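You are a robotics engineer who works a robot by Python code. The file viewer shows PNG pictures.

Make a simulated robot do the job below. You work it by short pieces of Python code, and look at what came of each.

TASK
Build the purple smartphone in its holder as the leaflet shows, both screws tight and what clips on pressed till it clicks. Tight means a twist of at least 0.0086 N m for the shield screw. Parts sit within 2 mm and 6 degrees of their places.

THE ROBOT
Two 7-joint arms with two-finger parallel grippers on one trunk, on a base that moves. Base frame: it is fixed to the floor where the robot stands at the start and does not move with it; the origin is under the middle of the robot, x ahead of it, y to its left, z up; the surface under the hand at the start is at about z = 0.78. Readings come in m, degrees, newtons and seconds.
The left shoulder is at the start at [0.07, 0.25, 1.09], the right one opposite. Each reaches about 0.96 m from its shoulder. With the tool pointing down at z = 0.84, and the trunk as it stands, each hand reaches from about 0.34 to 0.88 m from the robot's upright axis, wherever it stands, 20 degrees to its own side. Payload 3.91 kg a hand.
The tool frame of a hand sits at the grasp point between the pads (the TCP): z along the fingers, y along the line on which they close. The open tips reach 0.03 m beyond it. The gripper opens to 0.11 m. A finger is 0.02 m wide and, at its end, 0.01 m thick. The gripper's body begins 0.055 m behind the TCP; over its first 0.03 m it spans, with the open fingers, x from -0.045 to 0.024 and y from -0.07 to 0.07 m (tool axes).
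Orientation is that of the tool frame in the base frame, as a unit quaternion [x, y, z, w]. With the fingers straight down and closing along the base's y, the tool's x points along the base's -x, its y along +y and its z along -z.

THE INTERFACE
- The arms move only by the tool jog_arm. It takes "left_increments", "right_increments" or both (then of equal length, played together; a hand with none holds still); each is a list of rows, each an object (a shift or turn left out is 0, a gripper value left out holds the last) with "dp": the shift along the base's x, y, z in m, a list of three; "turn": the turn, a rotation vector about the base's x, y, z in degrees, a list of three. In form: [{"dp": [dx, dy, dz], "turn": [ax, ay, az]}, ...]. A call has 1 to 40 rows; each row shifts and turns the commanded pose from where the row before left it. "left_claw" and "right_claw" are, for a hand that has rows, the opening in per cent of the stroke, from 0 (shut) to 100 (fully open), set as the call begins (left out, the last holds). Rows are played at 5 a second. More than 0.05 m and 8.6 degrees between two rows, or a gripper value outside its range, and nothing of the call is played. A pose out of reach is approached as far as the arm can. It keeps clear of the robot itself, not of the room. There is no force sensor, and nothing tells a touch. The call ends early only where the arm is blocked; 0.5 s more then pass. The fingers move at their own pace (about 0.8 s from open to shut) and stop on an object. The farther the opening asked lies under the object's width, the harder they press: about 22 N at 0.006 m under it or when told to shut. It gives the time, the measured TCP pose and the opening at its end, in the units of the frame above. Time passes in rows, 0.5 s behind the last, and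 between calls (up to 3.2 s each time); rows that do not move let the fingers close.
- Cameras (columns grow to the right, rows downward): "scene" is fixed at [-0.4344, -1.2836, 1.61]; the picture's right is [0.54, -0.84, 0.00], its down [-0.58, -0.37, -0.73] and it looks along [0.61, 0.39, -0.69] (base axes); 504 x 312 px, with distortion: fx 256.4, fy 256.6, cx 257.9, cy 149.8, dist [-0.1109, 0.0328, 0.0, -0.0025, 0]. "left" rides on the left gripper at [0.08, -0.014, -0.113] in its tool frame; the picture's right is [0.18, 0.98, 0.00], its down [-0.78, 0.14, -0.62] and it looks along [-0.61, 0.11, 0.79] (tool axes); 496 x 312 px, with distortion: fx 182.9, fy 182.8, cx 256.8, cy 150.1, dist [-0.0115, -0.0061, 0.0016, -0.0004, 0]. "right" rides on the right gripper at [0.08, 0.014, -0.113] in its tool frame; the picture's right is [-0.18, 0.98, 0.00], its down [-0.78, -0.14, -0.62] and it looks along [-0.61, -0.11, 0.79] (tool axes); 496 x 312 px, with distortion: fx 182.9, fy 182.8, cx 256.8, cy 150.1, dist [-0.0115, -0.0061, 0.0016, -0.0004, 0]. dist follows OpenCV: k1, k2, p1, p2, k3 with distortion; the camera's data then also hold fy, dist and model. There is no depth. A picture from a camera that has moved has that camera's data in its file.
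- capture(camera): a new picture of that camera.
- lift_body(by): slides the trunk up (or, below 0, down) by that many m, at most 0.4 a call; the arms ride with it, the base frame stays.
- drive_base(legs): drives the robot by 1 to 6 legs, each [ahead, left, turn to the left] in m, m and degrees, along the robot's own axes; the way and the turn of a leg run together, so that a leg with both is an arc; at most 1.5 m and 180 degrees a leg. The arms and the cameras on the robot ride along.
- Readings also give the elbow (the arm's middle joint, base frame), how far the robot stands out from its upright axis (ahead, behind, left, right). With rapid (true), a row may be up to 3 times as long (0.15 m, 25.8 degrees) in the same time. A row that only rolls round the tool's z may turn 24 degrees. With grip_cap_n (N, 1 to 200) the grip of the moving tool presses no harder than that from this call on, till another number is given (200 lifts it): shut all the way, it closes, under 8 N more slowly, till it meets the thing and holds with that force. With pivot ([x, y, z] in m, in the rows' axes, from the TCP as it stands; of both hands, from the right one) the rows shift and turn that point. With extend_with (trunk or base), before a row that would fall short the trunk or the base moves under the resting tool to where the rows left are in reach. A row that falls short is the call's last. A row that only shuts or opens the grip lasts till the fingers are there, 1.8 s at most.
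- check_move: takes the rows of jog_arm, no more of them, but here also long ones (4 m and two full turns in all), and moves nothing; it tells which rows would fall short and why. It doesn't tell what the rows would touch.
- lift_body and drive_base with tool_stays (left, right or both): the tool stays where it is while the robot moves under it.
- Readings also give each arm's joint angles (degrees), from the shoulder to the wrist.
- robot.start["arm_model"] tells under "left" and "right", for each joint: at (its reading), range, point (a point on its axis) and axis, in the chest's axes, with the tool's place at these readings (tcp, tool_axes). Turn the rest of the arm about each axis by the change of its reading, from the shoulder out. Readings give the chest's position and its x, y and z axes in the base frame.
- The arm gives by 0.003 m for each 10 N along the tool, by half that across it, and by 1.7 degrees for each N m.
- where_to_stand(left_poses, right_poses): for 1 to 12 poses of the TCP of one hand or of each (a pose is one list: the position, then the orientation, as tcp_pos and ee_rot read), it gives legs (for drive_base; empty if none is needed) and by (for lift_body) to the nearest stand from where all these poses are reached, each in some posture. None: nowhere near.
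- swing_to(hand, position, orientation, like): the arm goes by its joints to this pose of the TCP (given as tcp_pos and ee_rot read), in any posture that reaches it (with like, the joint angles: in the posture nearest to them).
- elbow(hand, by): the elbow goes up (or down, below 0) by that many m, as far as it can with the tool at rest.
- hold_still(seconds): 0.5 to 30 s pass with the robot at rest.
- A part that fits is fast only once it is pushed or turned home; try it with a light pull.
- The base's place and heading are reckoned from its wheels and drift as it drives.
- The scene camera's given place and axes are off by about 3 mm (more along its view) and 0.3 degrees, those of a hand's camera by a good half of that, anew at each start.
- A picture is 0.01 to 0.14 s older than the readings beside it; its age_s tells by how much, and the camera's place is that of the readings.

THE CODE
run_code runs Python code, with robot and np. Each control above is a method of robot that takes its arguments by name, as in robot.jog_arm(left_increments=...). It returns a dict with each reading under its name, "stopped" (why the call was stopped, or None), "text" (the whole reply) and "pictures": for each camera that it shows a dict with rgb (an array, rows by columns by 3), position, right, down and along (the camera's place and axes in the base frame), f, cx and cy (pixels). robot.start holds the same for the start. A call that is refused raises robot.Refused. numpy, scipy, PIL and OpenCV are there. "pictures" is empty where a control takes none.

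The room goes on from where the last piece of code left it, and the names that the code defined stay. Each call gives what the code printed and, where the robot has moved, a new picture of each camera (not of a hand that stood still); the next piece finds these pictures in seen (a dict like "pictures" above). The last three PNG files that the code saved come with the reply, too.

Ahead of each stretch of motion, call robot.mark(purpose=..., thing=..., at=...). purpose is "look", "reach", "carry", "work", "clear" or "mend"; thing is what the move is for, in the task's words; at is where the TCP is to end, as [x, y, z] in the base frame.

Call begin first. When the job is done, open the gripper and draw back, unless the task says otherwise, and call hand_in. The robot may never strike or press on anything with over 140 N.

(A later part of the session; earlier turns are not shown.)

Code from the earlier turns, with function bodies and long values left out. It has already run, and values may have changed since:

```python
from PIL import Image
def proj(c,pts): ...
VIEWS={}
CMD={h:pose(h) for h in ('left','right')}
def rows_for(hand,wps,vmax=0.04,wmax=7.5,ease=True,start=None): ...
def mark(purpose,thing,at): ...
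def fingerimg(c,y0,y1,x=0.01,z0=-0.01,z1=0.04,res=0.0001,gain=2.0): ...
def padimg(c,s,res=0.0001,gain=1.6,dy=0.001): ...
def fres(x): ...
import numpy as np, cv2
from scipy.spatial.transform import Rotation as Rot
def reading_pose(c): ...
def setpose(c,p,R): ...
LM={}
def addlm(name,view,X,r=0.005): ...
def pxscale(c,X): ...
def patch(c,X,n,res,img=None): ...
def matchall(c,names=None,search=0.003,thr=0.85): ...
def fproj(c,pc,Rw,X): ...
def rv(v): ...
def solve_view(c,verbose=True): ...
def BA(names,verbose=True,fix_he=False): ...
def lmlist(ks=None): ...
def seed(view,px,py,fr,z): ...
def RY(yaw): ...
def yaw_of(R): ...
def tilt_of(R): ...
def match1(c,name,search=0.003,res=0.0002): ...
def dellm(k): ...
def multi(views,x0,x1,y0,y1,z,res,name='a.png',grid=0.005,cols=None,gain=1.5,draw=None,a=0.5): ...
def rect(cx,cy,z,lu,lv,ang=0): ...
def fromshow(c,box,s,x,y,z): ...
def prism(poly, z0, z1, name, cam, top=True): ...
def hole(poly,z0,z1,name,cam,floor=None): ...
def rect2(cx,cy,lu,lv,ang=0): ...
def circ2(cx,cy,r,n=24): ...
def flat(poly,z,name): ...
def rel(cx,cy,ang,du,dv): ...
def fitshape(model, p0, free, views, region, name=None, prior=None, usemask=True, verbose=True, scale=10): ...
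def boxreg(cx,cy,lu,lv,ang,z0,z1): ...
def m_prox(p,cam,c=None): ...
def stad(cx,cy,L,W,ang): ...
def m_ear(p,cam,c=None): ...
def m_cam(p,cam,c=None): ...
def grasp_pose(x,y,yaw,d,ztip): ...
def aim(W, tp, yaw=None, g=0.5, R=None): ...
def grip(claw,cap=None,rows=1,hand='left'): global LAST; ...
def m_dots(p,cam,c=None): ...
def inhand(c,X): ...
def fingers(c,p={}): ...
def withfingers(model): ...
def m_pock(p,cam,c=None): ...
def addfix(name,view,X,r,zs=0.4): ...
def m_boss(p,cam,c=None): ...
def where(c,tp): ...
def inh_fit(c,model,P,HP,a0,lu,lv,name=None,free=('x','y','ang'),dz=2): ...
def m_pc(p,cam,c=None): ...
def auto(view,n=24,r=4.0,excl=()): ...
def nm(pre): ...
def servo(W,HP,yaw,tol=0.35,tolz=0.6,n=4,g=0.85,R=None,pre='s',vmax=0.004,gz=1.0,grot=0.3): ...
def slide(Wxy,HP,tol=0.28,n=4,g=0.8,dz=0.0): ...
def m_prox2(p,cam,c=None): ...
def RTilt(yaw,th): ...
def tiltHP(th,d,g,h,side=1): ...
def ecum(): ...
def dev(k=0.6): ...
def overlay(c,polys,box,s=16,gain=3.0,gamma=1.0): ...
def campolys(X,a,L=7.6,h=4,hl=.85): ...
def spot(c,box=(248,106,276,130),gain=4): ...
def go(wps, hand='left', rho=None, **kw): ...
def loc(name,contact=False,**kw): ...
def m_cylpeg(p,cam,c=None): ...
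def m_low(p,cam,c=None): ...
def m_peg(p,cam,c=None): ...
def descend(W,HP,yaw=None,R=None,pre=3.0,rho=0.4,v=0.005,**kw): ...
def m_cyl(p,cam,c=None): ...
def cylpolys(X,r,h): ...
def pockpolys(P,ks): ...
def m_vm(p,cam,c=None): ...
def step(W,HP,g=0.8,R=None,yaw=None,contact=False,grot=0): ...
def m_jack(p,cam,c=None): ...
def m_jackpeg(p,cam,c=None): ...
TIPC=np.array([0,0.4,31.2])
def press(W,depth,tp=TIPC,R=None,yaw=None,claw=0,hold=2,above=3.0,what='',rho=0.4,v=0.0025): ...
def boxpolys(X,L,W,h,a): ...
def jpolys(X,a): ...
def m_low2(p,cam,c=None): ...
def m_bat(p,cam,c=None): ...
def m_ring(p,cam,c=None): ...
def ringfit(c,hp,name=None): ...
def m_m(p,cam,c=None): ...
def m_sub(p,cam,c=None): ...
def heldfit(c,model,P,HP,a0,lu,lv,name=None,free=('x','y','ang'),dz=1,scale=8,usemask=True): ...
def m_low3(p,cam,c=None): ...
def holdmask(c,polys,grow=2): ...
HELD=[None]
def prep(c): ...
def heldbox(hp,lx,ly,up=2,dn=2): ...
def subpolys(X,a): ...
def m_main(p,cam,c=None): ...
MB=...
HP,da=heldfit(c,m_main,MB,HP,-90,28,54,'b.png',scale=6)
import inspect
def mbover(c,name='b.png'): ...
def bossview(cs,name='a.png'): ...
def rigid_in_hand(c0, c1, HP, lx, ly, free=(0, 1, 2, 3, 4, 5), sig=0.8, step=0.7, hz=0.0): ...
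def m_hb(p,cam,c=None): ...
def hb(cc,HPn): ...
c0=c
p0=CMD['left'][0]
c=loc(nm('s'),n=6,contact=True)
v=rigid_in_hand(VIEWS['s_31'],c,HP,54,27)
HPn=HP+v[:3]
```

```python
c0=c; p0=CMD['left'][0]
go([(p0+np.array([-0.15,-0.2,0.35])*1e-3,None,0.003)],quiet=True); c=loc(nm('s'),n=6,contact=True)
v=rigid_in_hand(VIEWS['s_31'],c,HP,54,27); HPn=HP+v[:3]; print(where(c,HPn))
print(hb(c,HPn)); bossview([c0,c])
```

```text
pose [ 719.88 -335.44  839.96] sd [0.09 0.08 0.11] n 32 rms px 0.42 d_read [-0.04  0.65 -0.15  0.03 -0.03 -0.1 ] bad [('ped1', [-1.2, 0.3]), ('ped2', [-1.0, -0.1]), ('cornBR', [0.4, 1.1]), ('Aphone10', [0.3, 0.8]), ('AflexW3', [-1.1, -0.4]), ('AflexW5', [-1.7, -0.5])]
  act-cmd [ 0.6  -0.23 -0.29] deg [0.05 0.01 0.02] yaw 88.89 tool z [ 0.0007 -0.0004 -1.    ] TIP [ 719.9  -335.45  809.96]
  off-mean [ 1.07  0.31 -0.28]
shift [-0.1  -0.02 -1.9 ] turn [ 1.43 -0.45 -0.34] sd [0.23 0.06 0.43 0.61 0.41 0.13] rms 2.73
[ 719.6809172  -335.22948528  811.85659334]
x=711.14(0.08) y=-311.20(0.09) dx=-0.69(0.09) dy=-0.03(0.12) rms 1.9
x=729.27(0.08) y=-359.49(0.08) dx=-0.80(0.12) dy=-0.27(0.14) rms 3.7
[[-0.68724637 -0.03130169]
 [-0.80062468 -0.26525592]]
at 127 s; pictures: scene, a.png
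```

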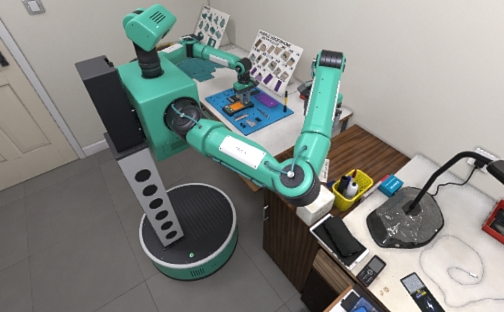

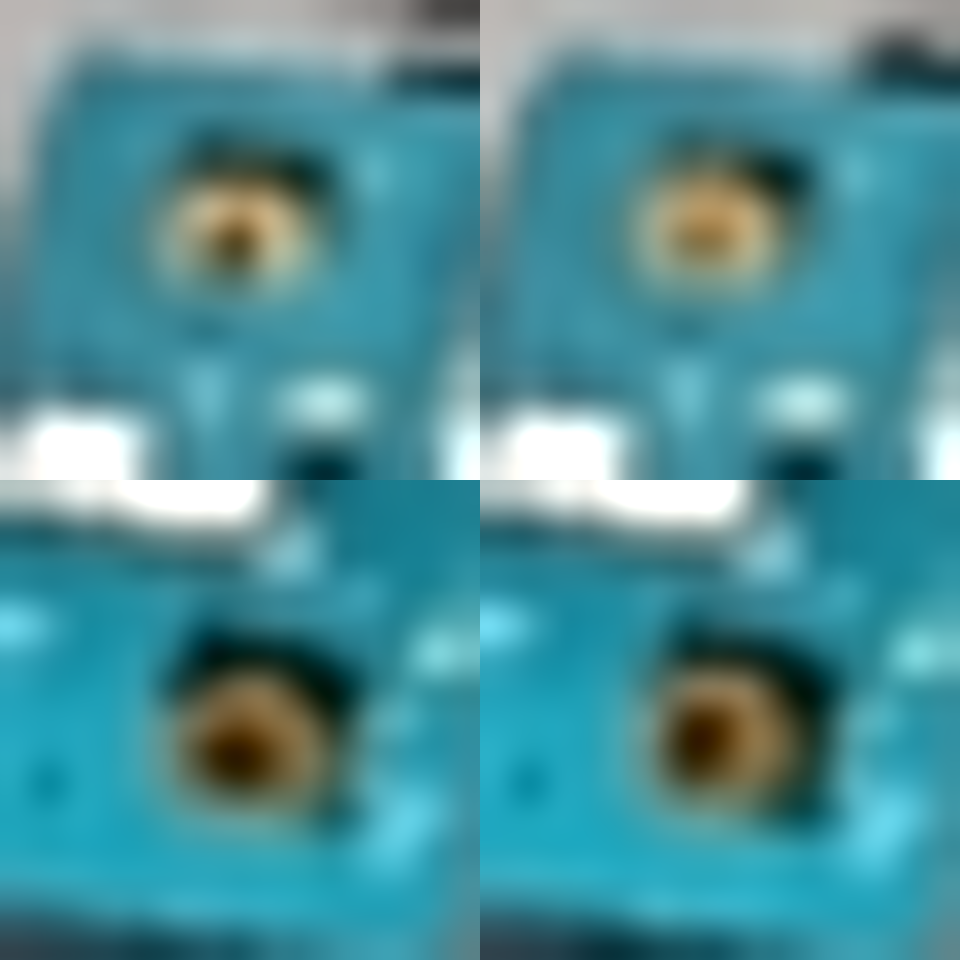

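```python
c0=c; TG=np.array([719.1,-335.62])
for i in range(4):
    p0=CMD['left'][0]; e=TG-p0[:2]*1e3
    if np.abs(e).max()<0.23: break
    go([(p0+np.r_[e*0.8,0]*1e-3,None,0.003)],quiet=True); c=loc(nm('s'),n=6,contact=True)
v=rigid_in_hand(VIEWS['s_31'],c,HP,54,27); HPn=HP+v[:3]; print(where(c,HPn))
print(hb(c,HPn)); bossview([c0,c])
```

```text
pose [ 719.09 -335.89  839.93] sd [0.1  0.08 0.1 ] n 29 rms px 0.32 d_read [ 1.37  0.17 -0.33  0.   -0.03 -0.12] bad [('ped2', [-0.9, -0.1]), ('cornBR', [0.3, 1.2]), ('Aphone10', [0.4, 0.8]), ('AflexW3', [1.0, 0.2])]
  act-cmd [-0.17 -0.3  -0.03] deg [-0.02 -0.1  -0.02] yaw 88.87 tool z [ 0.0024 -0.0007 -1.    ] TIP [ 719.16 -335.91  809.93]
  off-mean [ 0.9   0.   -0.31]
pose [ 719.01 -335.91  839.9 ] sd [0.09 0.08 0.1 ] n 31 rms px 0.35 d_read [ 1.4   0.1  -0.34 -0.02 -0.02 -0.11] bad [('ped1', [-1.0, -0.3]), ('ped2', [-0.9, -0.1]), ('cornBR', [0.3, 1.1]), ('Aphone10', [0.3, 0.8]), ('AflexW3', [1.4, 0.2])]
  act-cmd [-0.09 -0.24 -0.03] deg [ 0.03 -0.04  0.01] yaw 88.88 tool z [ 0.0032 -0.0002 -1.    ] TIP [ 719.11 -335.92  809.9 ]
  off-mean [ 0.81 -0.24 -0.34]
pose [ 718.98 -335.9   839.86] sd [0.09 0.08 0.1 ] n 30 rms px 0.31 d_read [ 1.46  0.18 -0.35  0.01 -0.04 -0.11] bad [('ped1', [-1.1, -0.2]), ('ped2', [-0.9, -0.0]), ('cornBR', [0.3, 1.1]), ('jackp', [0.7, -0.1]), ('Aphone10', [0.3, 0.7])]
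  act-cmd [-0.1  -0.22 -0.04] deg [-0.02  0.01  0.01] yaw 88.89 tool z [ 0.003  -0.0006 -1.    ] TIP [ 719.07 -335.92  809.86]
  off-mean [ 0.71 -0.46 -0.38]
pose [ 718.98 -335.92  839.84] sd [0.09 0.08 0.1 ] n 31 rms px 0.33 d_read [ 1.5   0.18 -0.37  0.02 -0.02 -0.1 ] bad [('ped1', [-0.9, -0.2]), ('ped2', [-0.9, 0.0]), ('cornBR', [0.4, 1.2]), ('jackp', [0.7, -0.1]), ('Aphone10', [0.4, 0.8]), ('AflexW4', [-0.9, -0.3])]
  act-cmd [-0.1  -0.24 -0.02] deg [0.01 0.01 0.  ] yaw 88.89 tool z [ 0.0027 -0.0003 -1.    ] TIP [ 719.06 -335.93  809.84]
  off-mean [ 0.62 -0.7  -0.4 ]
shift [-0.12 -0.01 -1.88] turn [ 1.55 -0.41 -0.3 ] sd [0.25 0.06 0.45 0.66 0.44 0.14] rms 2.89
[ 718.8272603  -335.6949162   811.71751733]
x=710.14(0.10) y=-311.80(0.11) dx=0.19(0.10) dy=0.45(0.10) rms 2.2
x=728.41(0.09) y=-359.78(0.09) dx=0.17(0.11) dy=0.10(0.12) rms 4.0
[[0.18523268 0.44803311]
 [0.1665893  0.10006025]]
at 129 s; pictures: scene, a.png
```

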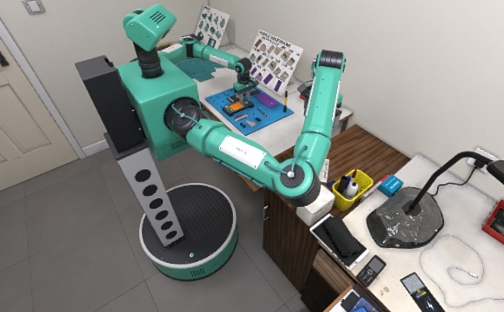

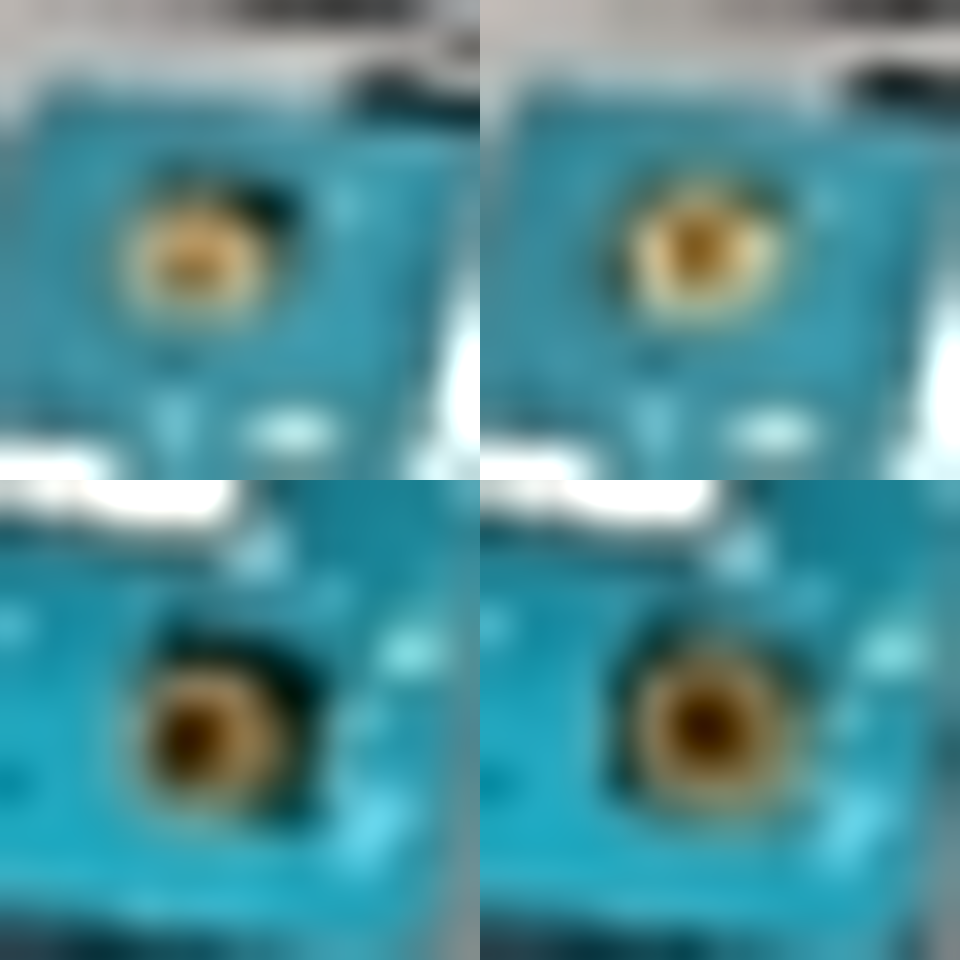

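```python
c0=c
mark('clear','main board',CMD['left'][0])
grip(32,cap=200); c=loc(nm('rel'),n=6,contact=True)
mbover(c)
```

```text
t=129.3 gap 0.0355 None
pose [ 718.73 -336.08  839.83] sd [0.09 0.08 0.11] n 30 rms px 0.33 d_read [ 0.83 -0.26  0.02  0.02 -0.03 -0.08] bad [('ped2', [-0.9, -0.1]), ('cornBR', [0.4, 1.2]), ('jackp', [0.8, -0.1]), ('Aphone10', [0.3, 0.9]), ('AflexW4', [-0.8, -0.3]), ('AflexW5', [0.8, 0.2])]
  act-cmd [-0.25 -0.16 -0.01] deg [ 0.07  0.01 -0.02] yaw 88.87 tool z [ 0.0026  0.0008 -1.    ] TIP [ 718.81 -336.05  809.83]
  off-mean [ 0.37 -0.86 -0.41]
hole 1 [ 710.15 -312.11]
hole 2 [ 728.02 -360.52]
at 129 s; pictures: scene, left, b.png
```

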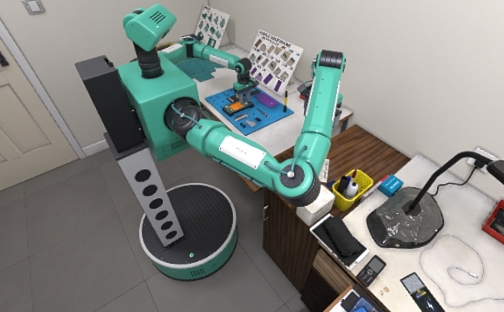

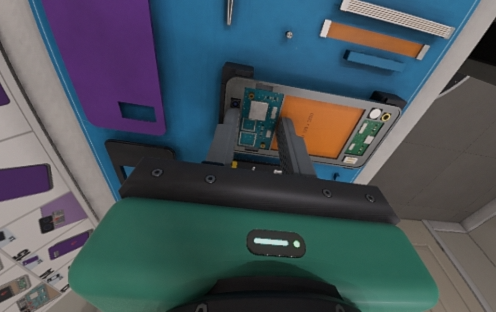

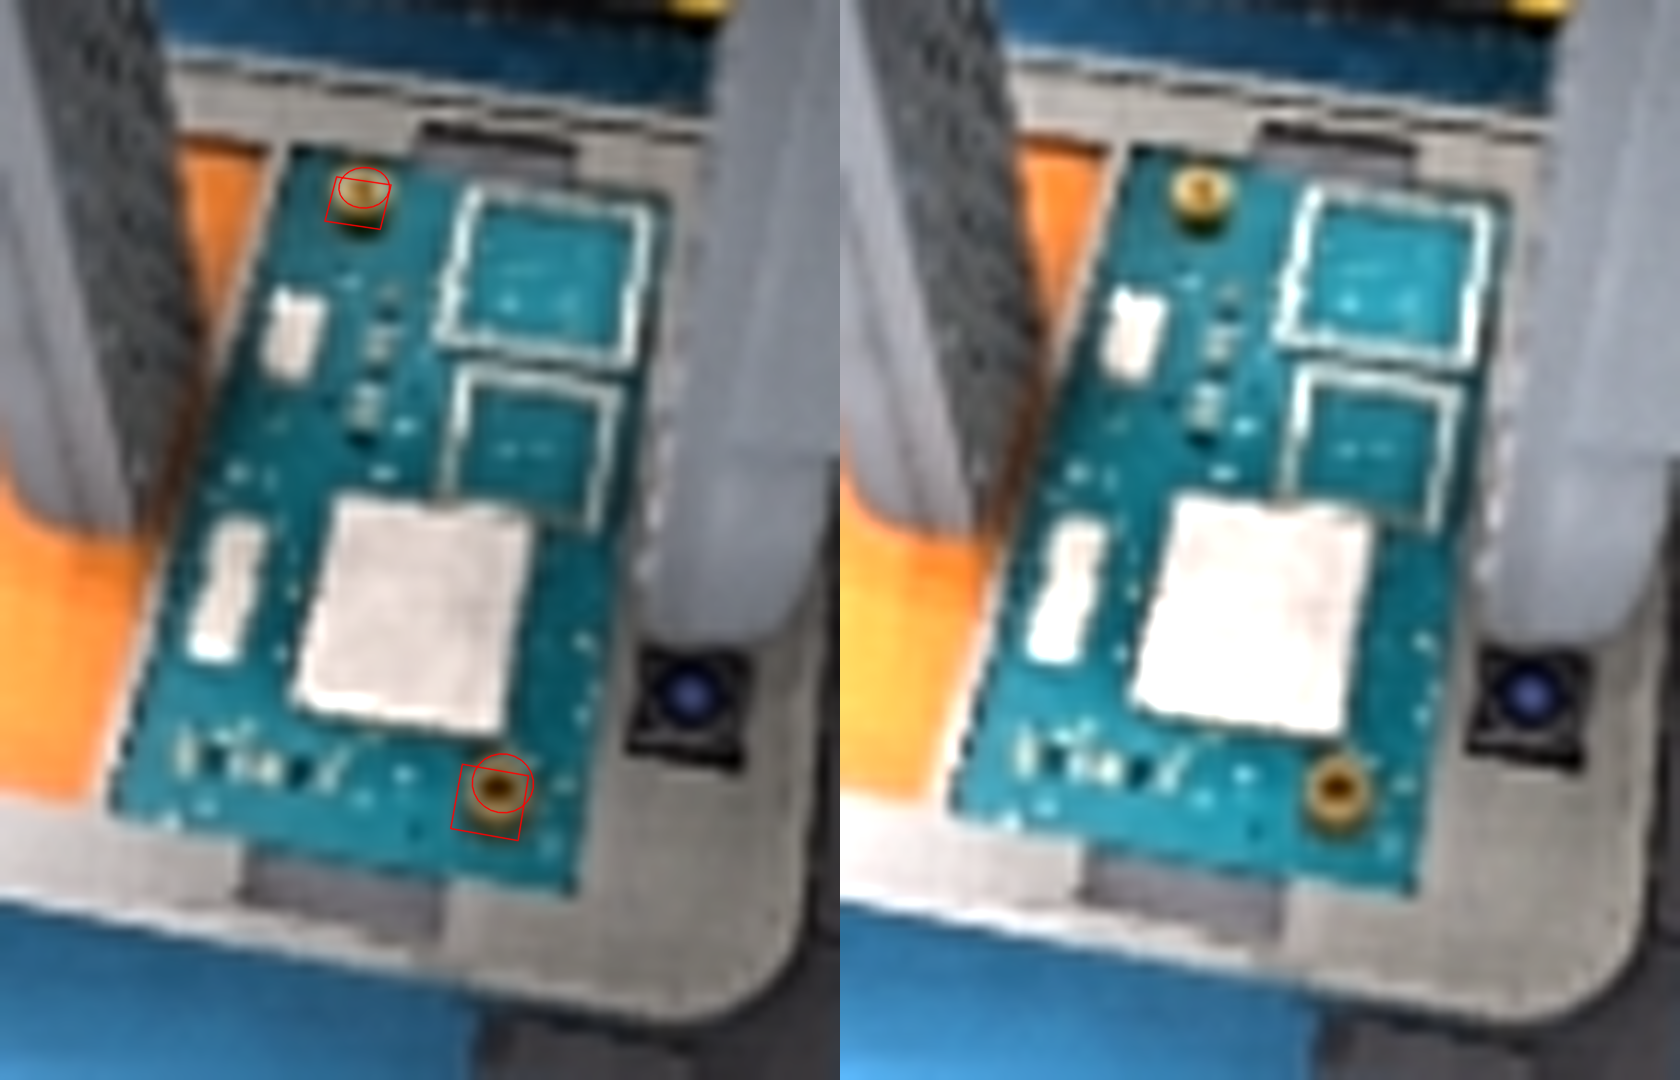

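```python
HELD[0]=None
MP=fitshape(m_main,MB|dict(x=718.85,y=-335.2,z=806.8,ang=-1.0,ped=0),['x','y','z','ang'],[c],boxreg(719,-335,28,55,-1,806,808),None,usemask=False)
MP=fitshape(m_main,MP|dict(z=806.75),['x','y','ang'],[c],boxreg(719,-335,28,55,-1,806,808),None,usemask=False)
p0=CMD['left'][0]
p,R=aim([719.5,-343.5,814.5],TIPC,88.9)
go([(p0+[0,0,0.006],None,0.01),(p,R,0.015)],quiet=True)
c=press([719.5,-343.5,810.0],2.8,what='main board',above=4.0)
MP2=fitshape(m_main,MP,['x','y','z','ang'],[c],boxreg(719,-335,28,55,-1,806,808),'a.png',usemask=True)
```

```text
x=718.90(0.04) y=-335.24(0.07) z=806.86(0.14) ang=-0.78(0.13) rms 7.0
x=718.90(0.04) y=-335.24(0.04) ang=-0.76(0.13) rms 7.0
pose [ 720.1  -343.37  840.93] sd [0.08 0.08 0.11] n 36 rms px 0.36 d_read [ 0.66 -0.5   0.35 -0.05 -0.02 -0.13] bad [('ped2', [-0.9, -0.3]), ('cornBR', [0.4, 1.0]), ('AflexW2', [0.8, 0.1]), ('AflexW3', [1.1, 0.2]), ('AflexW4', [1.5, 0.3])]
  act-cmd [0.23 0.15 2.52] deg [ 0.05 -0.06 -0.04] yaw 88.85 tool z [ 0.002   0.0012 -1.    ] TIP [ 720.16 -343.33  810.93]
  off-mean [ 0.38 -0.2   2.36]
   -> pressed at [ 719.76 -343.32  809.72] about 8 N
x=717.85(0.13) y=-334.04(0.21) z=803.65(0.53) ang=1.38(0.48) rms 7.2
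at 132 s; pictures: scene, left, a.png
```

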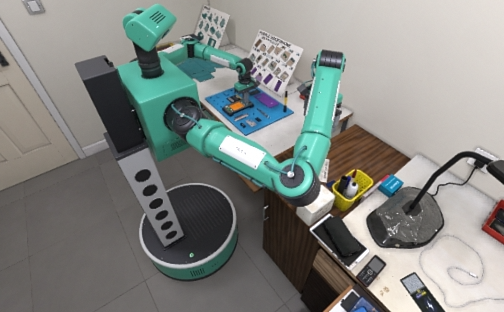

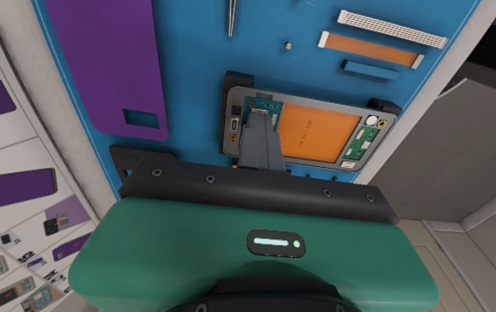

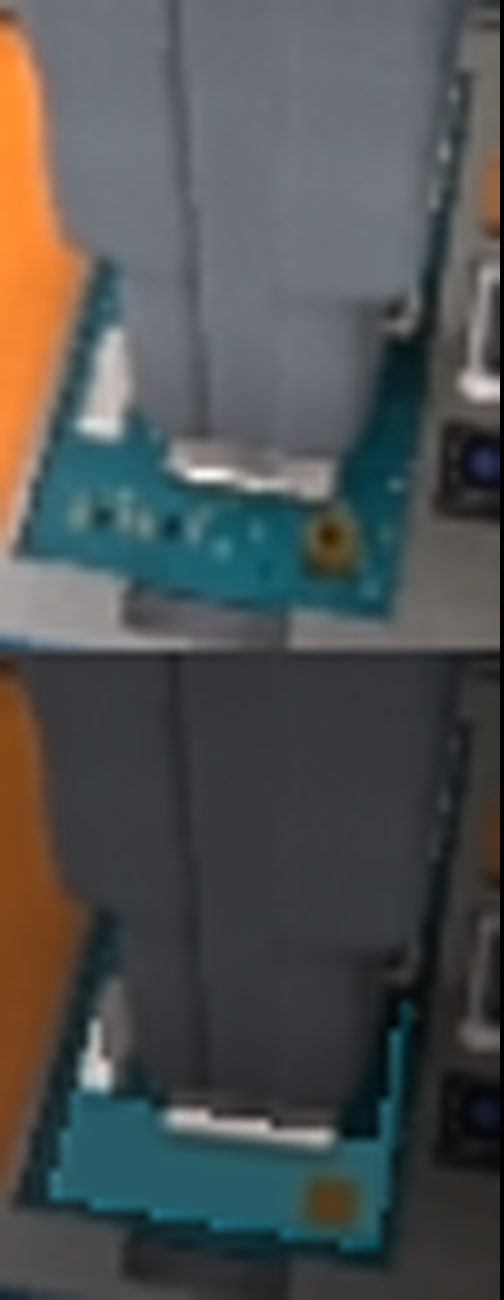

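```python
MP['z']=806.8
def rank(X,n=6,names=None):
    out=[]
    for k,c in VIEWS.items():
        if c.get('cam')!='left' or 'mask' not in c or (names and k not in names): continue
        uv=proj(c,np.array(X)*1e-3)
        if not(12<uv[0]<484 and 12<uv[1]<300): continue
        x,y=int(uv[0]),int(uv[1])
        if c['mask'][y-8:y+9,x-8:x+9].any(): continue
        out.append((np.sqrt(abs(np.linalg.det(pxscale(c,np.array(X)*1e-3)))),k,round(yaw_of(c['R']))))
    out.sort(reverse=True); return out[:n]
def crops(X,names,r=16,s=12,name='a.png',gain=2.2,polys=(),cols=4,gamma=0.8):
    ims=[]
    for k in names:
        c=VIEWS[k] if isinstance(k,str) else k; uv=proj(c,np.array(X)*1e-3).round().astype(int); x=int(np.clip(uv[0],r,496-r)); y=int(np.clip(uv[1],r,312-r))
        im=overlay(c,polys,(x-r,y-r,x+r,y+r),s=s,gain=gain,gamma=gamma).copy(); cv2.putText(im,(k if isinstance(k,str) else '')+' %d'%yaw_of(c['R']),(4,18),0,0.6,(255,255,0),2); ims.append(im)
    while len(ims)%cols and len(ims)>cols: ims.append(ims[0]*0)
    Image.fromarray(np.vstack([np.hstack(ims[i:i+cols]) for i in range(0,len(ims),cols)])).save(name)
rL=rank([780.9,-243,792],60); print(rL)
rS=rank([751,-185,798],60); print(rS)
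```

```text
[(np.float64(1.595114737249359), 'j3', 109), (np.float64(1.40135872514136), 'f8', 179), (np.float64(1.3916569901442626), 'f7', 179), (np.float64(1.356078561228016), 's_8', 178), (np.float64(1.3391189220207333), 'f6', 179), (np.float64(1.3345772902291344), 'f5', 178), (np.float64(1.3251832798127117), 'q5', 179), (np.float64(1.319876124959393), 'q4b', 179), (np.float64(1.3198376596666312), 'q4', 179), (np.float64(1.3155883663842136), 'q3', 179), (np.float64(1.2998596167093581), 'q2', 179), (np.float64(1.2997992339056184), 'f4', 179), (np.float64(1.201073257609069), 'q1', 179), (np.float64(1.1969427835236852), 'q6', 179), (np.float64(1.1237789543694274), 'f9', 170), (np.float64(1.0416566416525914), 'd_18', 89), (np.float64(1.0352051791773615), 'mi2', 89), (np.float64(1.034457171863578), 'mi3', 89), (np.float64(0.9613654745312568), 'mi1', 89), (np.float64(0.9047679684573632), 'e3', 158), (np.float64(0.8067594826224751), 'm2', 0), (np.float64(0.7898513575568143), 'e2', 150), (np.float64(0.7344708717795072), 's_4', -2), (np.float64(0.7341358252496651), 's_6', -2), (np.float64(0.7340838576530363), 's_5', -2), (np.float64(0.7336208981495823), 's_7', -2), (np.float64(0.7328200860270364), 's_1', -2), (np.float64(0.7320705598113615), 's_3', -2), (np.float64(0.7305082412305406), 's_2', -2), (np.float64(0.7260914106713604), 'e8', -2), (np.float64(0.7122253820035895), 'e9', -2), (np.float64(0.7001764300055157), 'e7', -1), (np.float64(0.570505313523326), 'm1', 0), (np.float64(0.3431891811037924), 'L0', 0)]
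[(np.float64(1.519701787576554), 'v3', 89), (np.float64(1.5176845587130585), 'd_9', 89), (np.float64(1.3759262901178664), 'v1', 89), (np.float64(1.2727411425410184), 'd_22', 81), (np.float64(1.264841010437104), 'sb3', 81), (np.float64(1.2393792134454236), 'mb3', 89), (np.float64(1.232830441430117), 'd_27', 89), (np.float64(1.192037835251366), 'sb1', 81), (np.float64(1.1881118806424569), 'f8', 179), (np.float64(1.1802835541730197), 'q5', 179), (np.float64(1.176362867750504), 'q4', 179), (np.float64(1.176340649083507), 'q4b', 179), (np.float64(1.1729909067250104), 'q3', 179), (np.float64(1.1670914328989772), 'f7', 179), (np.float64(1.165128822020097), 'q2', 179), (np.float64(1.1544782526309165), 'mb1', 89), (np.float64(1.1359800491199852), 'd_13', 109), (np.float64(1.1358010143192292), 's_8', 178), (np.float64(1.1354491502171205), 'f6', 179), (np.float64(1.1236112128361673), 'j3', 109), (np.float64(1.1218391748909684), 'f5', 178), (np.float64(1.1066485034611424), 'f4', 179), (np.float64(1.0875831869490042), 'q1', 179), (np.float64(1.0816725540979921), 'q6', 179), (np.float64(1.0672872796539374), 'j1', 109), (np.float64(0.9548813661200927), 'f9', 170), (np.float64(0.8613581889930604), 'm2', 0), (np.float64(0.8076501040178796), 's_4', -2), (np.float64(0.8075816322594045), 's_6', -2), (np.float64(0.8075420778838636), 's_5', -2), (np.float64(0.806690584768179), 's_7', -2), (np.float64(0.8062691548789974), 's_1', -2), (np.float64(0.8048463255574811), 's_3', -2), (np.float64(0.8034989792800928), 's_2', -2), (np.float64(0.7948265313313111), 'e8', -2), (np.float64(0.7781393786310133), 'e9', -2), (np.float64(0.7639957775151702), 'e7', -1), (np.float64(0.3551735932136607), 'L0', 0)]
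at 132 s; pictures: none, as the robot has not moved
```

```python
crops([780.9,-243,791],['j3','f8','f4','q1','f9','d_18','mi1','m2'],r=17,s=12,name='a.png',gain=2.6)
crops([751,-185,796],['v3','v1','sb3','mb3','f8','mb1','j3','m2'],r=17,s=12,name='b.png',gain=2.2)
print([k for k in VIEWS if k.startswith('L')], )
import os; print([f for f in os.listdir('.') if f.endswith('.png')])
```

```text
['L0']
['t.png', 'a.png', 'c.png', 'b.png']
at 132 s; pictures: a.png, b.png
```

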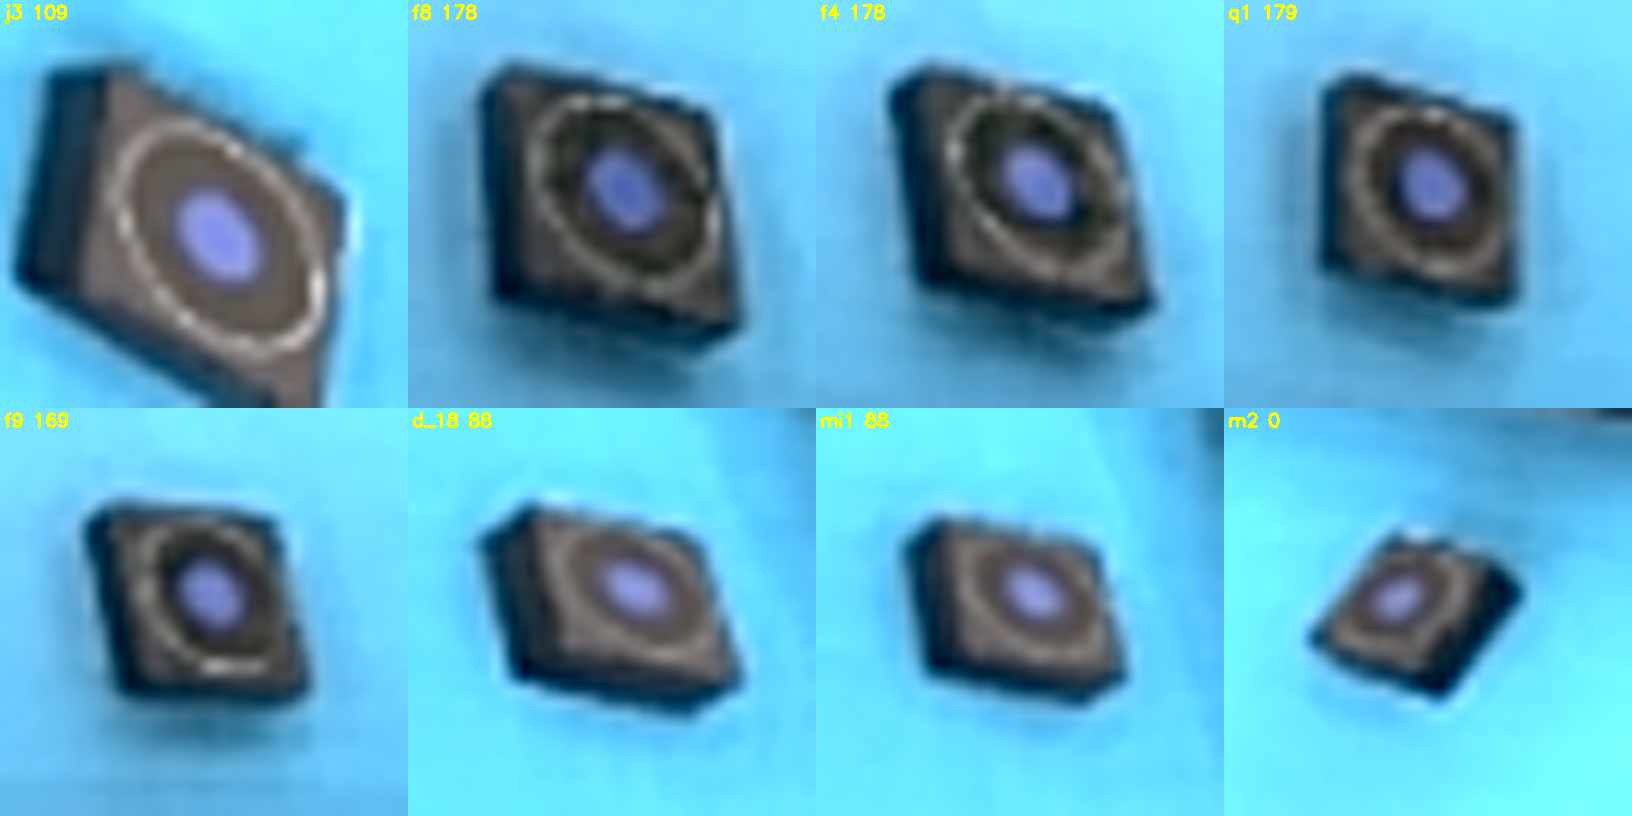

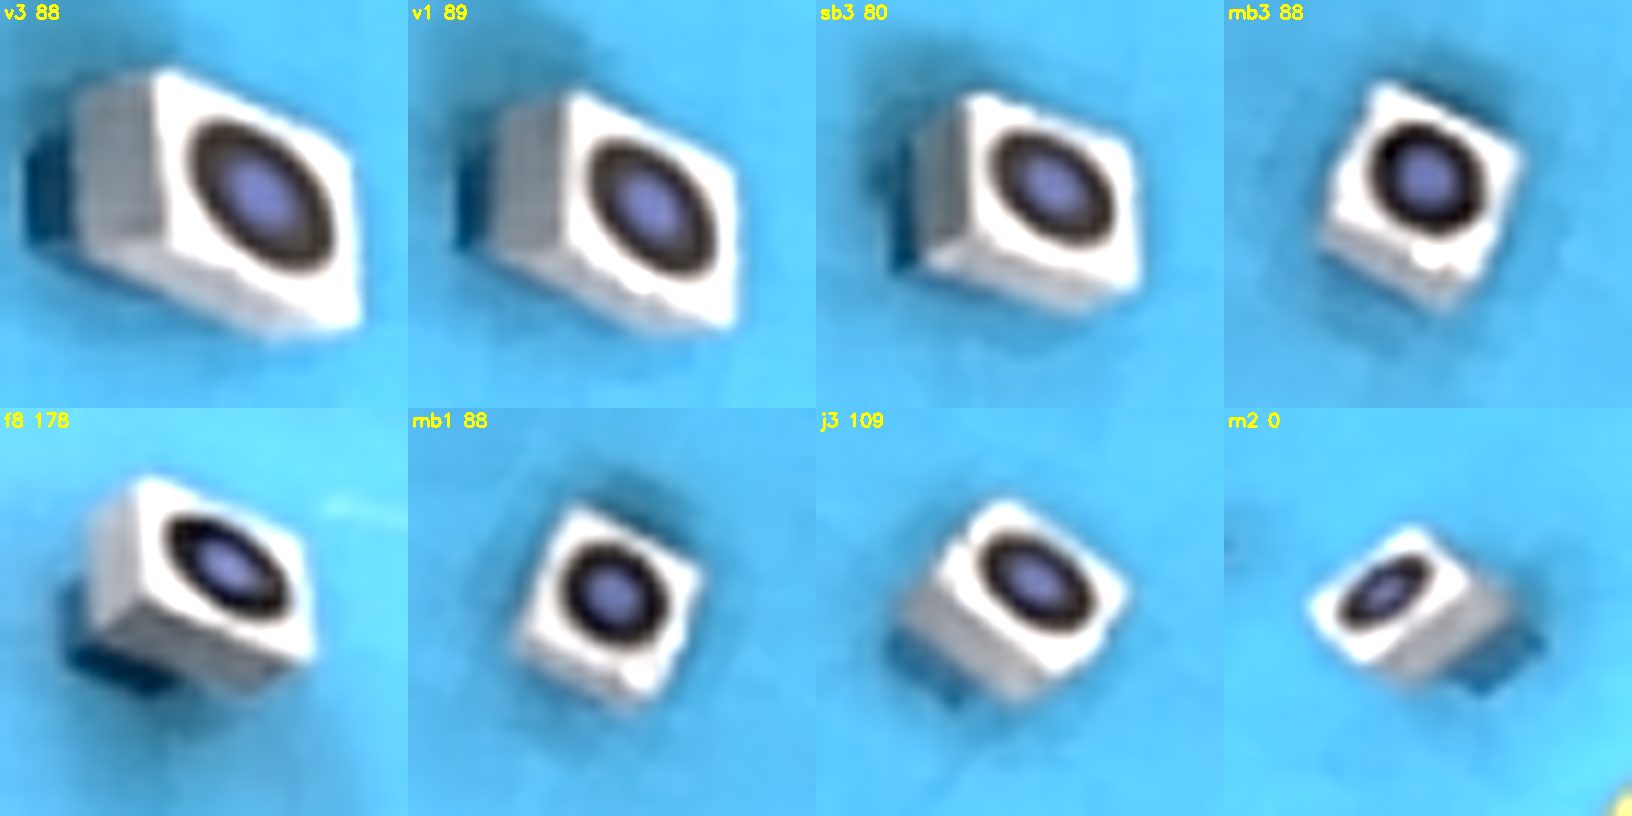

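```python
def m_rc(p,cam,c=None):
    o=[]
    if p.get('ped',0): o+=prism(rect2(p['x']+p['px'],p['y']+p['py'],p['pw'],p['pw'],p['angp']),787.1,p['z']-p['h'],'p',cam,top=False)
    o+=prism(rect2(p['x'],p['y'],p['W'],p['L'],p['ang']),p['z']-p['h'],p['z'],'b',cam)
    o+=flat(circ2(p['x'],p['y'],p['r']),p['z']+p.get('lh',0.1),'ring')+flat(circ2(p['x'],p['y'],p['r1']),p['z']+p.get('lh',0.1),'lens')
    return o
V=lambda *a:[VIEWS[k] for k in a]
RL=fitshape(m_rc,dict(x=780.9,y=-243.1,z=793.2,h=6,W=12.6,L=12.6,ang=0,r=5,r1=2.3,lh=.2),['x','y','z','h','W','L','ang','r','r1','lh'],V('f8','f4','q1','f9','d_18','mi1','m2','e3'),boxreg(780.9,-243.1,17,17,0,787,793.5),'a.png',scale=8)
RS=fitshape(m_rc,dict(x=751,y=-185,z=799,h=5,W=9.8,L=9.8,ang=-10,r=3.8,r1=1.8,lh=.2,ped=1,px=0,py=0,pw=6.5,angp=-1),['x','y','z','h','W','L','ang','r','r1','lh','pw','px','py'],V('v1','sb3','mb3','f8','mb1','j3','m2'),boxreg(751,-185,14,14,0,787,799.5),'b.png',scale=8)
```

```text
x=780.89(0.01) y=-242.83(0.02) z=793.78(0.04) h=6.64(0.05) W=12.43(0.03) L=12.15(0.03) ang=-4.50(0.15) r=4.39(0.06) r1=2.05(0.05) lh=-0.02(0.06) rms 3.5
x=750.49(0.01) y=-185.73(0.01) z=800.18(0.02) h=5.62(0.07) W=9.74(0.03) L=10.00(0.04) ang=-20.63(0.18) r=3.85(0.01) r1=1.35(0.09) lh=0.26(0.02) pw=7.96(0.06) px=0.67(0.05) py=1.00(0.05) rms 4.1
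at 132 s; pictures: none, as the robot has not moved
```

```python
def arc(p1,R1,zc,v=None):
    # rise, travel and come down to p1 on one rounded path; zc = TCP height (m) on the way
    p0,R0=CMD['left']; d=p1-p0; d[2]=0; L=np.linalg.norm(d); u=d/max(L,1e-9); k=min(0.012,L/4)
    rv_=Rot.from_matrix(R1@R0.T).as_rotvec(degrees=True); Rm=lambda s: rv(rv_*s)@R0
    w=[]
    if zc>p0[2]+0.004: w+=[(np.r_[p0[:2],p0[2]+0.6*(zc-p0[2])],R0,0.012),(np.r_[(p0+u*k)[:2],zc],Rm(0.05))]
    if zc>p1[2]+0.004: w+=[(np.r_[(p1-u*k)[:2],zc],R1),(p1,R1,0.012)]
    else: w+=[(p1,R1)]
    return w
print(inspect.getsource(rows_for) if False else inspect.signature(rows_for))
W=np.array([RL['x'],RL['y'],RL['z']+12]); p,R=aim(W,TIPC,-4.5)
mark('reach','big rear camera',p-[0,0,0.0154])
w=arc(p,R,0.860)
go(w[:1],quiet=True); go(w[1:],claw=20,rho=0.4)
c=loc('rc1',ba=1)
q=fitshape(m_rc,RL,['x','y','ang'],[c],boxreg(780.9,-243.1,17,17,0,787,793.5),'a.png',scale=12)
```

```text
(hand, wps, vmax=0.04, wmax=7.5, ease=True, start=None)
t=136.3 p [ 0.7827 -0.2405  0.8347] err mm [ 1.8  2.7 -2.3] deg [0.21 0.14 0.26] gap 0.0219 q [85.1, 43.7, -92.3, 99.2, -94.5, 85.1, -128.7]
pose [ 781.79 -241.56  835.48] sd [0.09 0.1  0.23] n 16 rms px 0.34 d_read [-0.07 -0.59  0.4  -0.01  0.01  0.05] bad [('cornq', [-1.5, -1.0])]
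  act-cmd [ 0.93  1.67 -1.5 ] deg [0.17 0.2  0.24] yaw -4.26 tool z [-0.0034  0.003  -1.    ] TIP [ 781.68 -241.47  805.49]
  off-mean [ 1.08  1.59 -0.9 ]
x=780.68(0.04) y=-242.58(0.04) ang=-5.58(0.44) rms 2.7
at 136 s; pictures: scene, left, a.png
```

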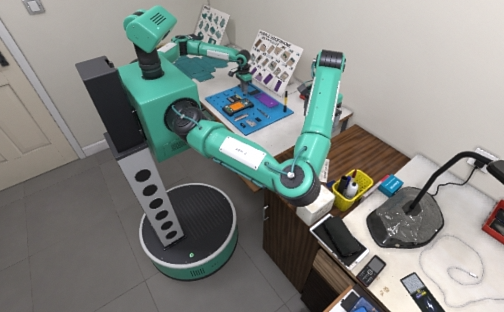

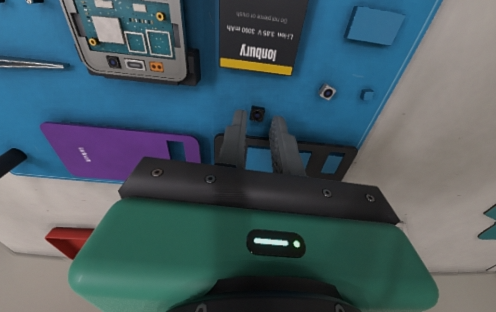

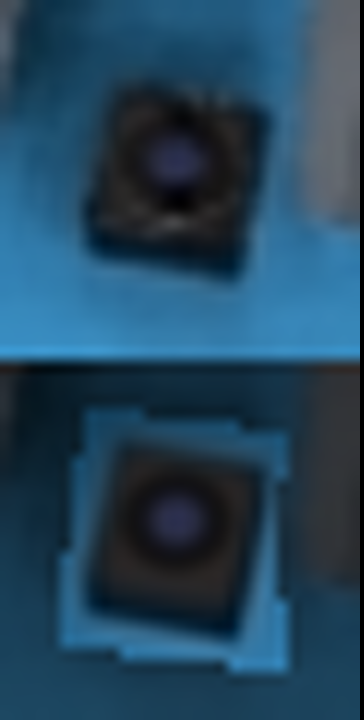

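```python
auto('rc1',excl=('camS',)); LM['camL']['on']=False
MPb=fitshape(m_main,MP,['x','y','ang'],[c],boxreg(719,-335,28,55,-1,806,808),None)
RLx=np.array([780.75,-242.68,793.75]); HP=np.array([0,0.3,27.8])
c=descend(RLx,HP,-4.9)
print(inhand(c,RLx))
```

```text
auto {'batt': 5, 'phone': 10, 'cover': 2, 'mid': 2}
x=718.62(0.02) y=-334.53(0.02) ang=-0.82(0.06) rms 10.2
pose [ 779.72 -242.92  821.29] sd [0.06 0.06 0.13] n 27 rms px 0.14 d_read [ 0.77  0.16 -0.27  0.02  0.    0.  ] bad []
  act-cmd [-1.05  0.1  -0.26] deg [0.16 0.06 0.33] yaw -4.25 tool z [-0.0028  0.0042 -1.    ] TIP [ 779.64 -242.79  791.29]
  off-mean [-0.63  0.7  -0.62]
   -> point [ 779.66 -242.5   793.49] err [-1.09  0.18 -0.26] in tool [1.1  0.1  0.26] gap 0.0219
[-1.09588829  0.20036463 27.53674911]
at 137 s; pictures: scene, left
```

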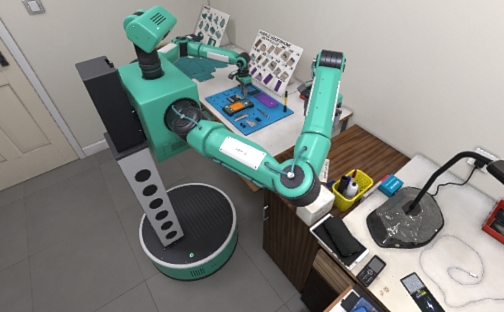

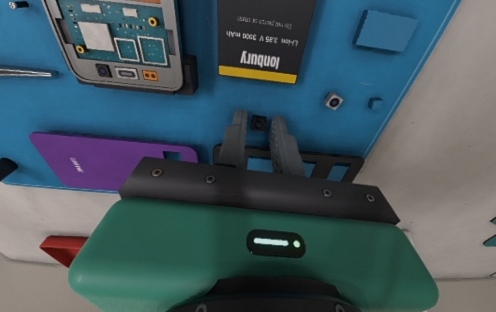

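```python
cb=c
grip(0,cap=7); HP=inhand(cb,RLx); HELD[0]=heldbox(HP,14,14,1,7)
c=loc('rc2')
HP,da=heldfit(c,m_rc,RL,HP,0,13,11,'a.png',free=('x','y'),dz=1,scale=16,usemask=False)
X=where(c,HP); print(X, X-RLx)
crops(X,[cb,c],r=16,s=20,name='b.png',polys=boxpolys(X,12.3,12.3,6.6,yaw_of(c['R'])),gain=3)
```

```text
t=138.7 gap 0.0126 None
pose [ 780.11 -243.01  821.57] sd [0.06 0.06 0.13] n 27 rms px 0.15 d_read [ 0.82 -0.19  0.26 -0.01  0.02  0.01] bad []
  act-cmd [ 0.39 -0.09  0.28] deg [-0.02 -0.06 -0.37] yaw -4.63 tool z [-0.0018  0.0039 -1.    ] TIP [ 780.05 -242.89  791.57]
  off-mean [-0.21  0.44 -0.34]
x=780.66(0.16) y=-242.40(0.11) rms 4.7
  in hand [-0.56  0.55 27.54] dang 0.00
[ 780.66256473 -242.39964195  794.02827594] [-0.08743527  0.28035805  0.27827594]
at 139 s; pictures: scene, left, a.png, b.png
```

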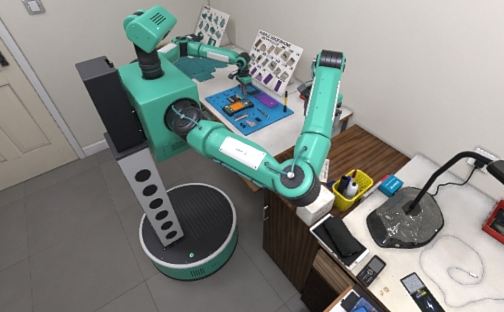

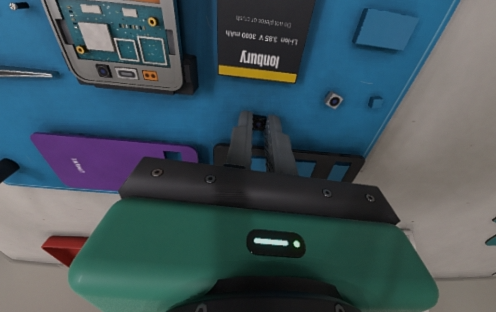

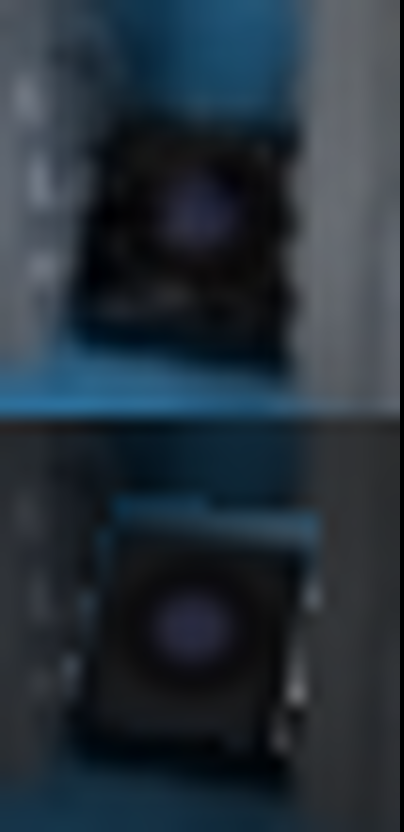

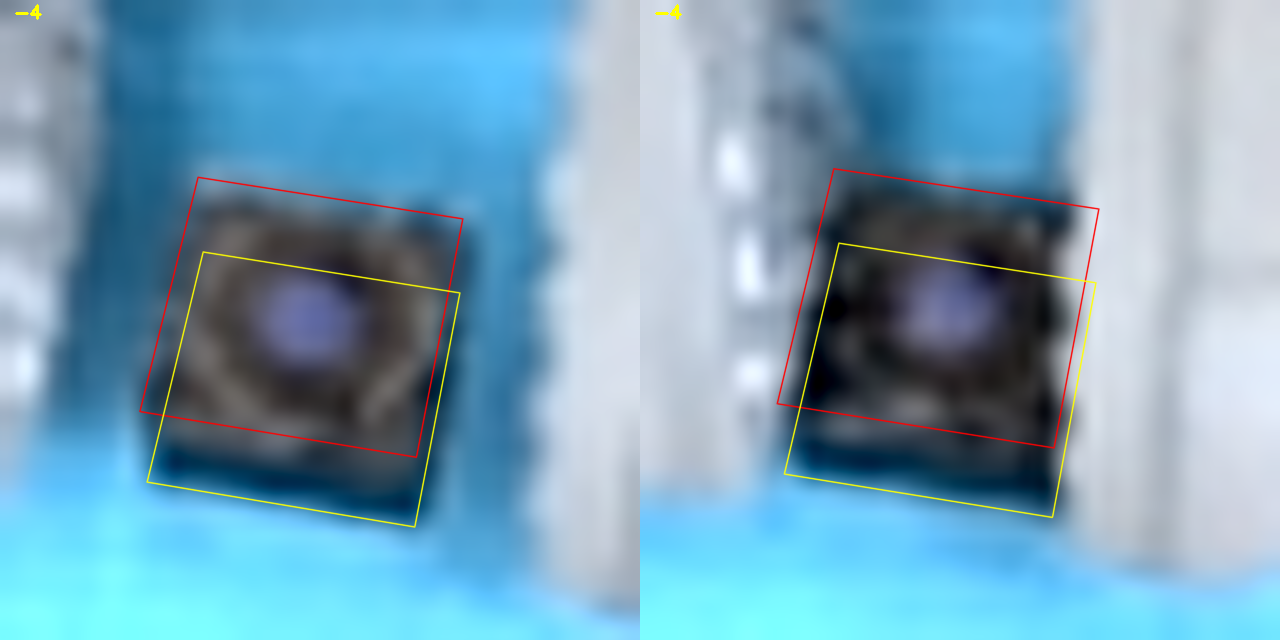

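```python
HP=np.array([-0.56,0.3,27.54]); HELD[0]=heldbox(HP,14,14,1,7)
F1=np.array(rel(718.8,-335.0,-0.8,MB['f1u'],MB['f1v'])); print(F1)
p,R=aim([*F1,813.4+13],HP,-0.8)
mark('carry','big rear camera',p-[0,0,0.013])
go(arc(p,R,0.858),rho=0.4)
c=loc('rc3',ba=1)
q=fitshape(m_main,MP,['x','y','ang'],[c],boxreg(719,-335,28,55,-1,806,808),'a.png')
F1=np.array(rel(q['x'],q['y'],q['ang'],MB['f1u'],MB['f1v'])); print(F1)
X=where(c,HP); print(X)
fr=lambda F,w,a,z=808.7:[(np.c_[rect2(*F,w,w,a),np.full(4,z)],(0,255,0))]
crops(X-[0,0,8],[c],r=26,s=18,name='b.png',polys=boxpolys(X,12.6,12.6,6.6,yaw_of(c['R']))+fr(F1,14.45,q['ang'])+fr(rel(q['x'],q['y'],q['ang'],MB['f2u'],MB['f2v']),11.4,q['ang']),gain=2.2)
```

```text
[ 726.07886668 -315.63557102]
t=140.6 p [ 0.7278 -0.316   0.8531] err mm [ 2.3 -0.1 -0.8] deg [ 0.02 -0.11  0.07] gap 0.0126 q [86.0, 38.7, -91.8, 108.4, -94.6, 86.7, -110.9]
pose [ 726.73 -316.63  853.6 ] sd [0.1  0.11 0.12] n 25 rms px 0.10 d_read [-0.66  0.09  0.53  0.02  0.03  0.02] bad []
  act-cmd [ 1.22 -0.71 -0.34] deg [ 0.04 -0.07  0.11] yaw -0.69 tool z [ 0.0012  0.0007 -1.    ] TIP [ 726.77 -316.61  823.6 ]
  off-mean [ 1.14 -0.64 -0.48]
x=718.41(0.03) y=-334.80(0.03) ang=-0.60(0.10) rms 6.9
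[ 725.62061125 -315.41315343]
[ 727.32760164 -316.32115232  826.05831408]
at 141 s; pictures: scene, left, a.png, b.png
```

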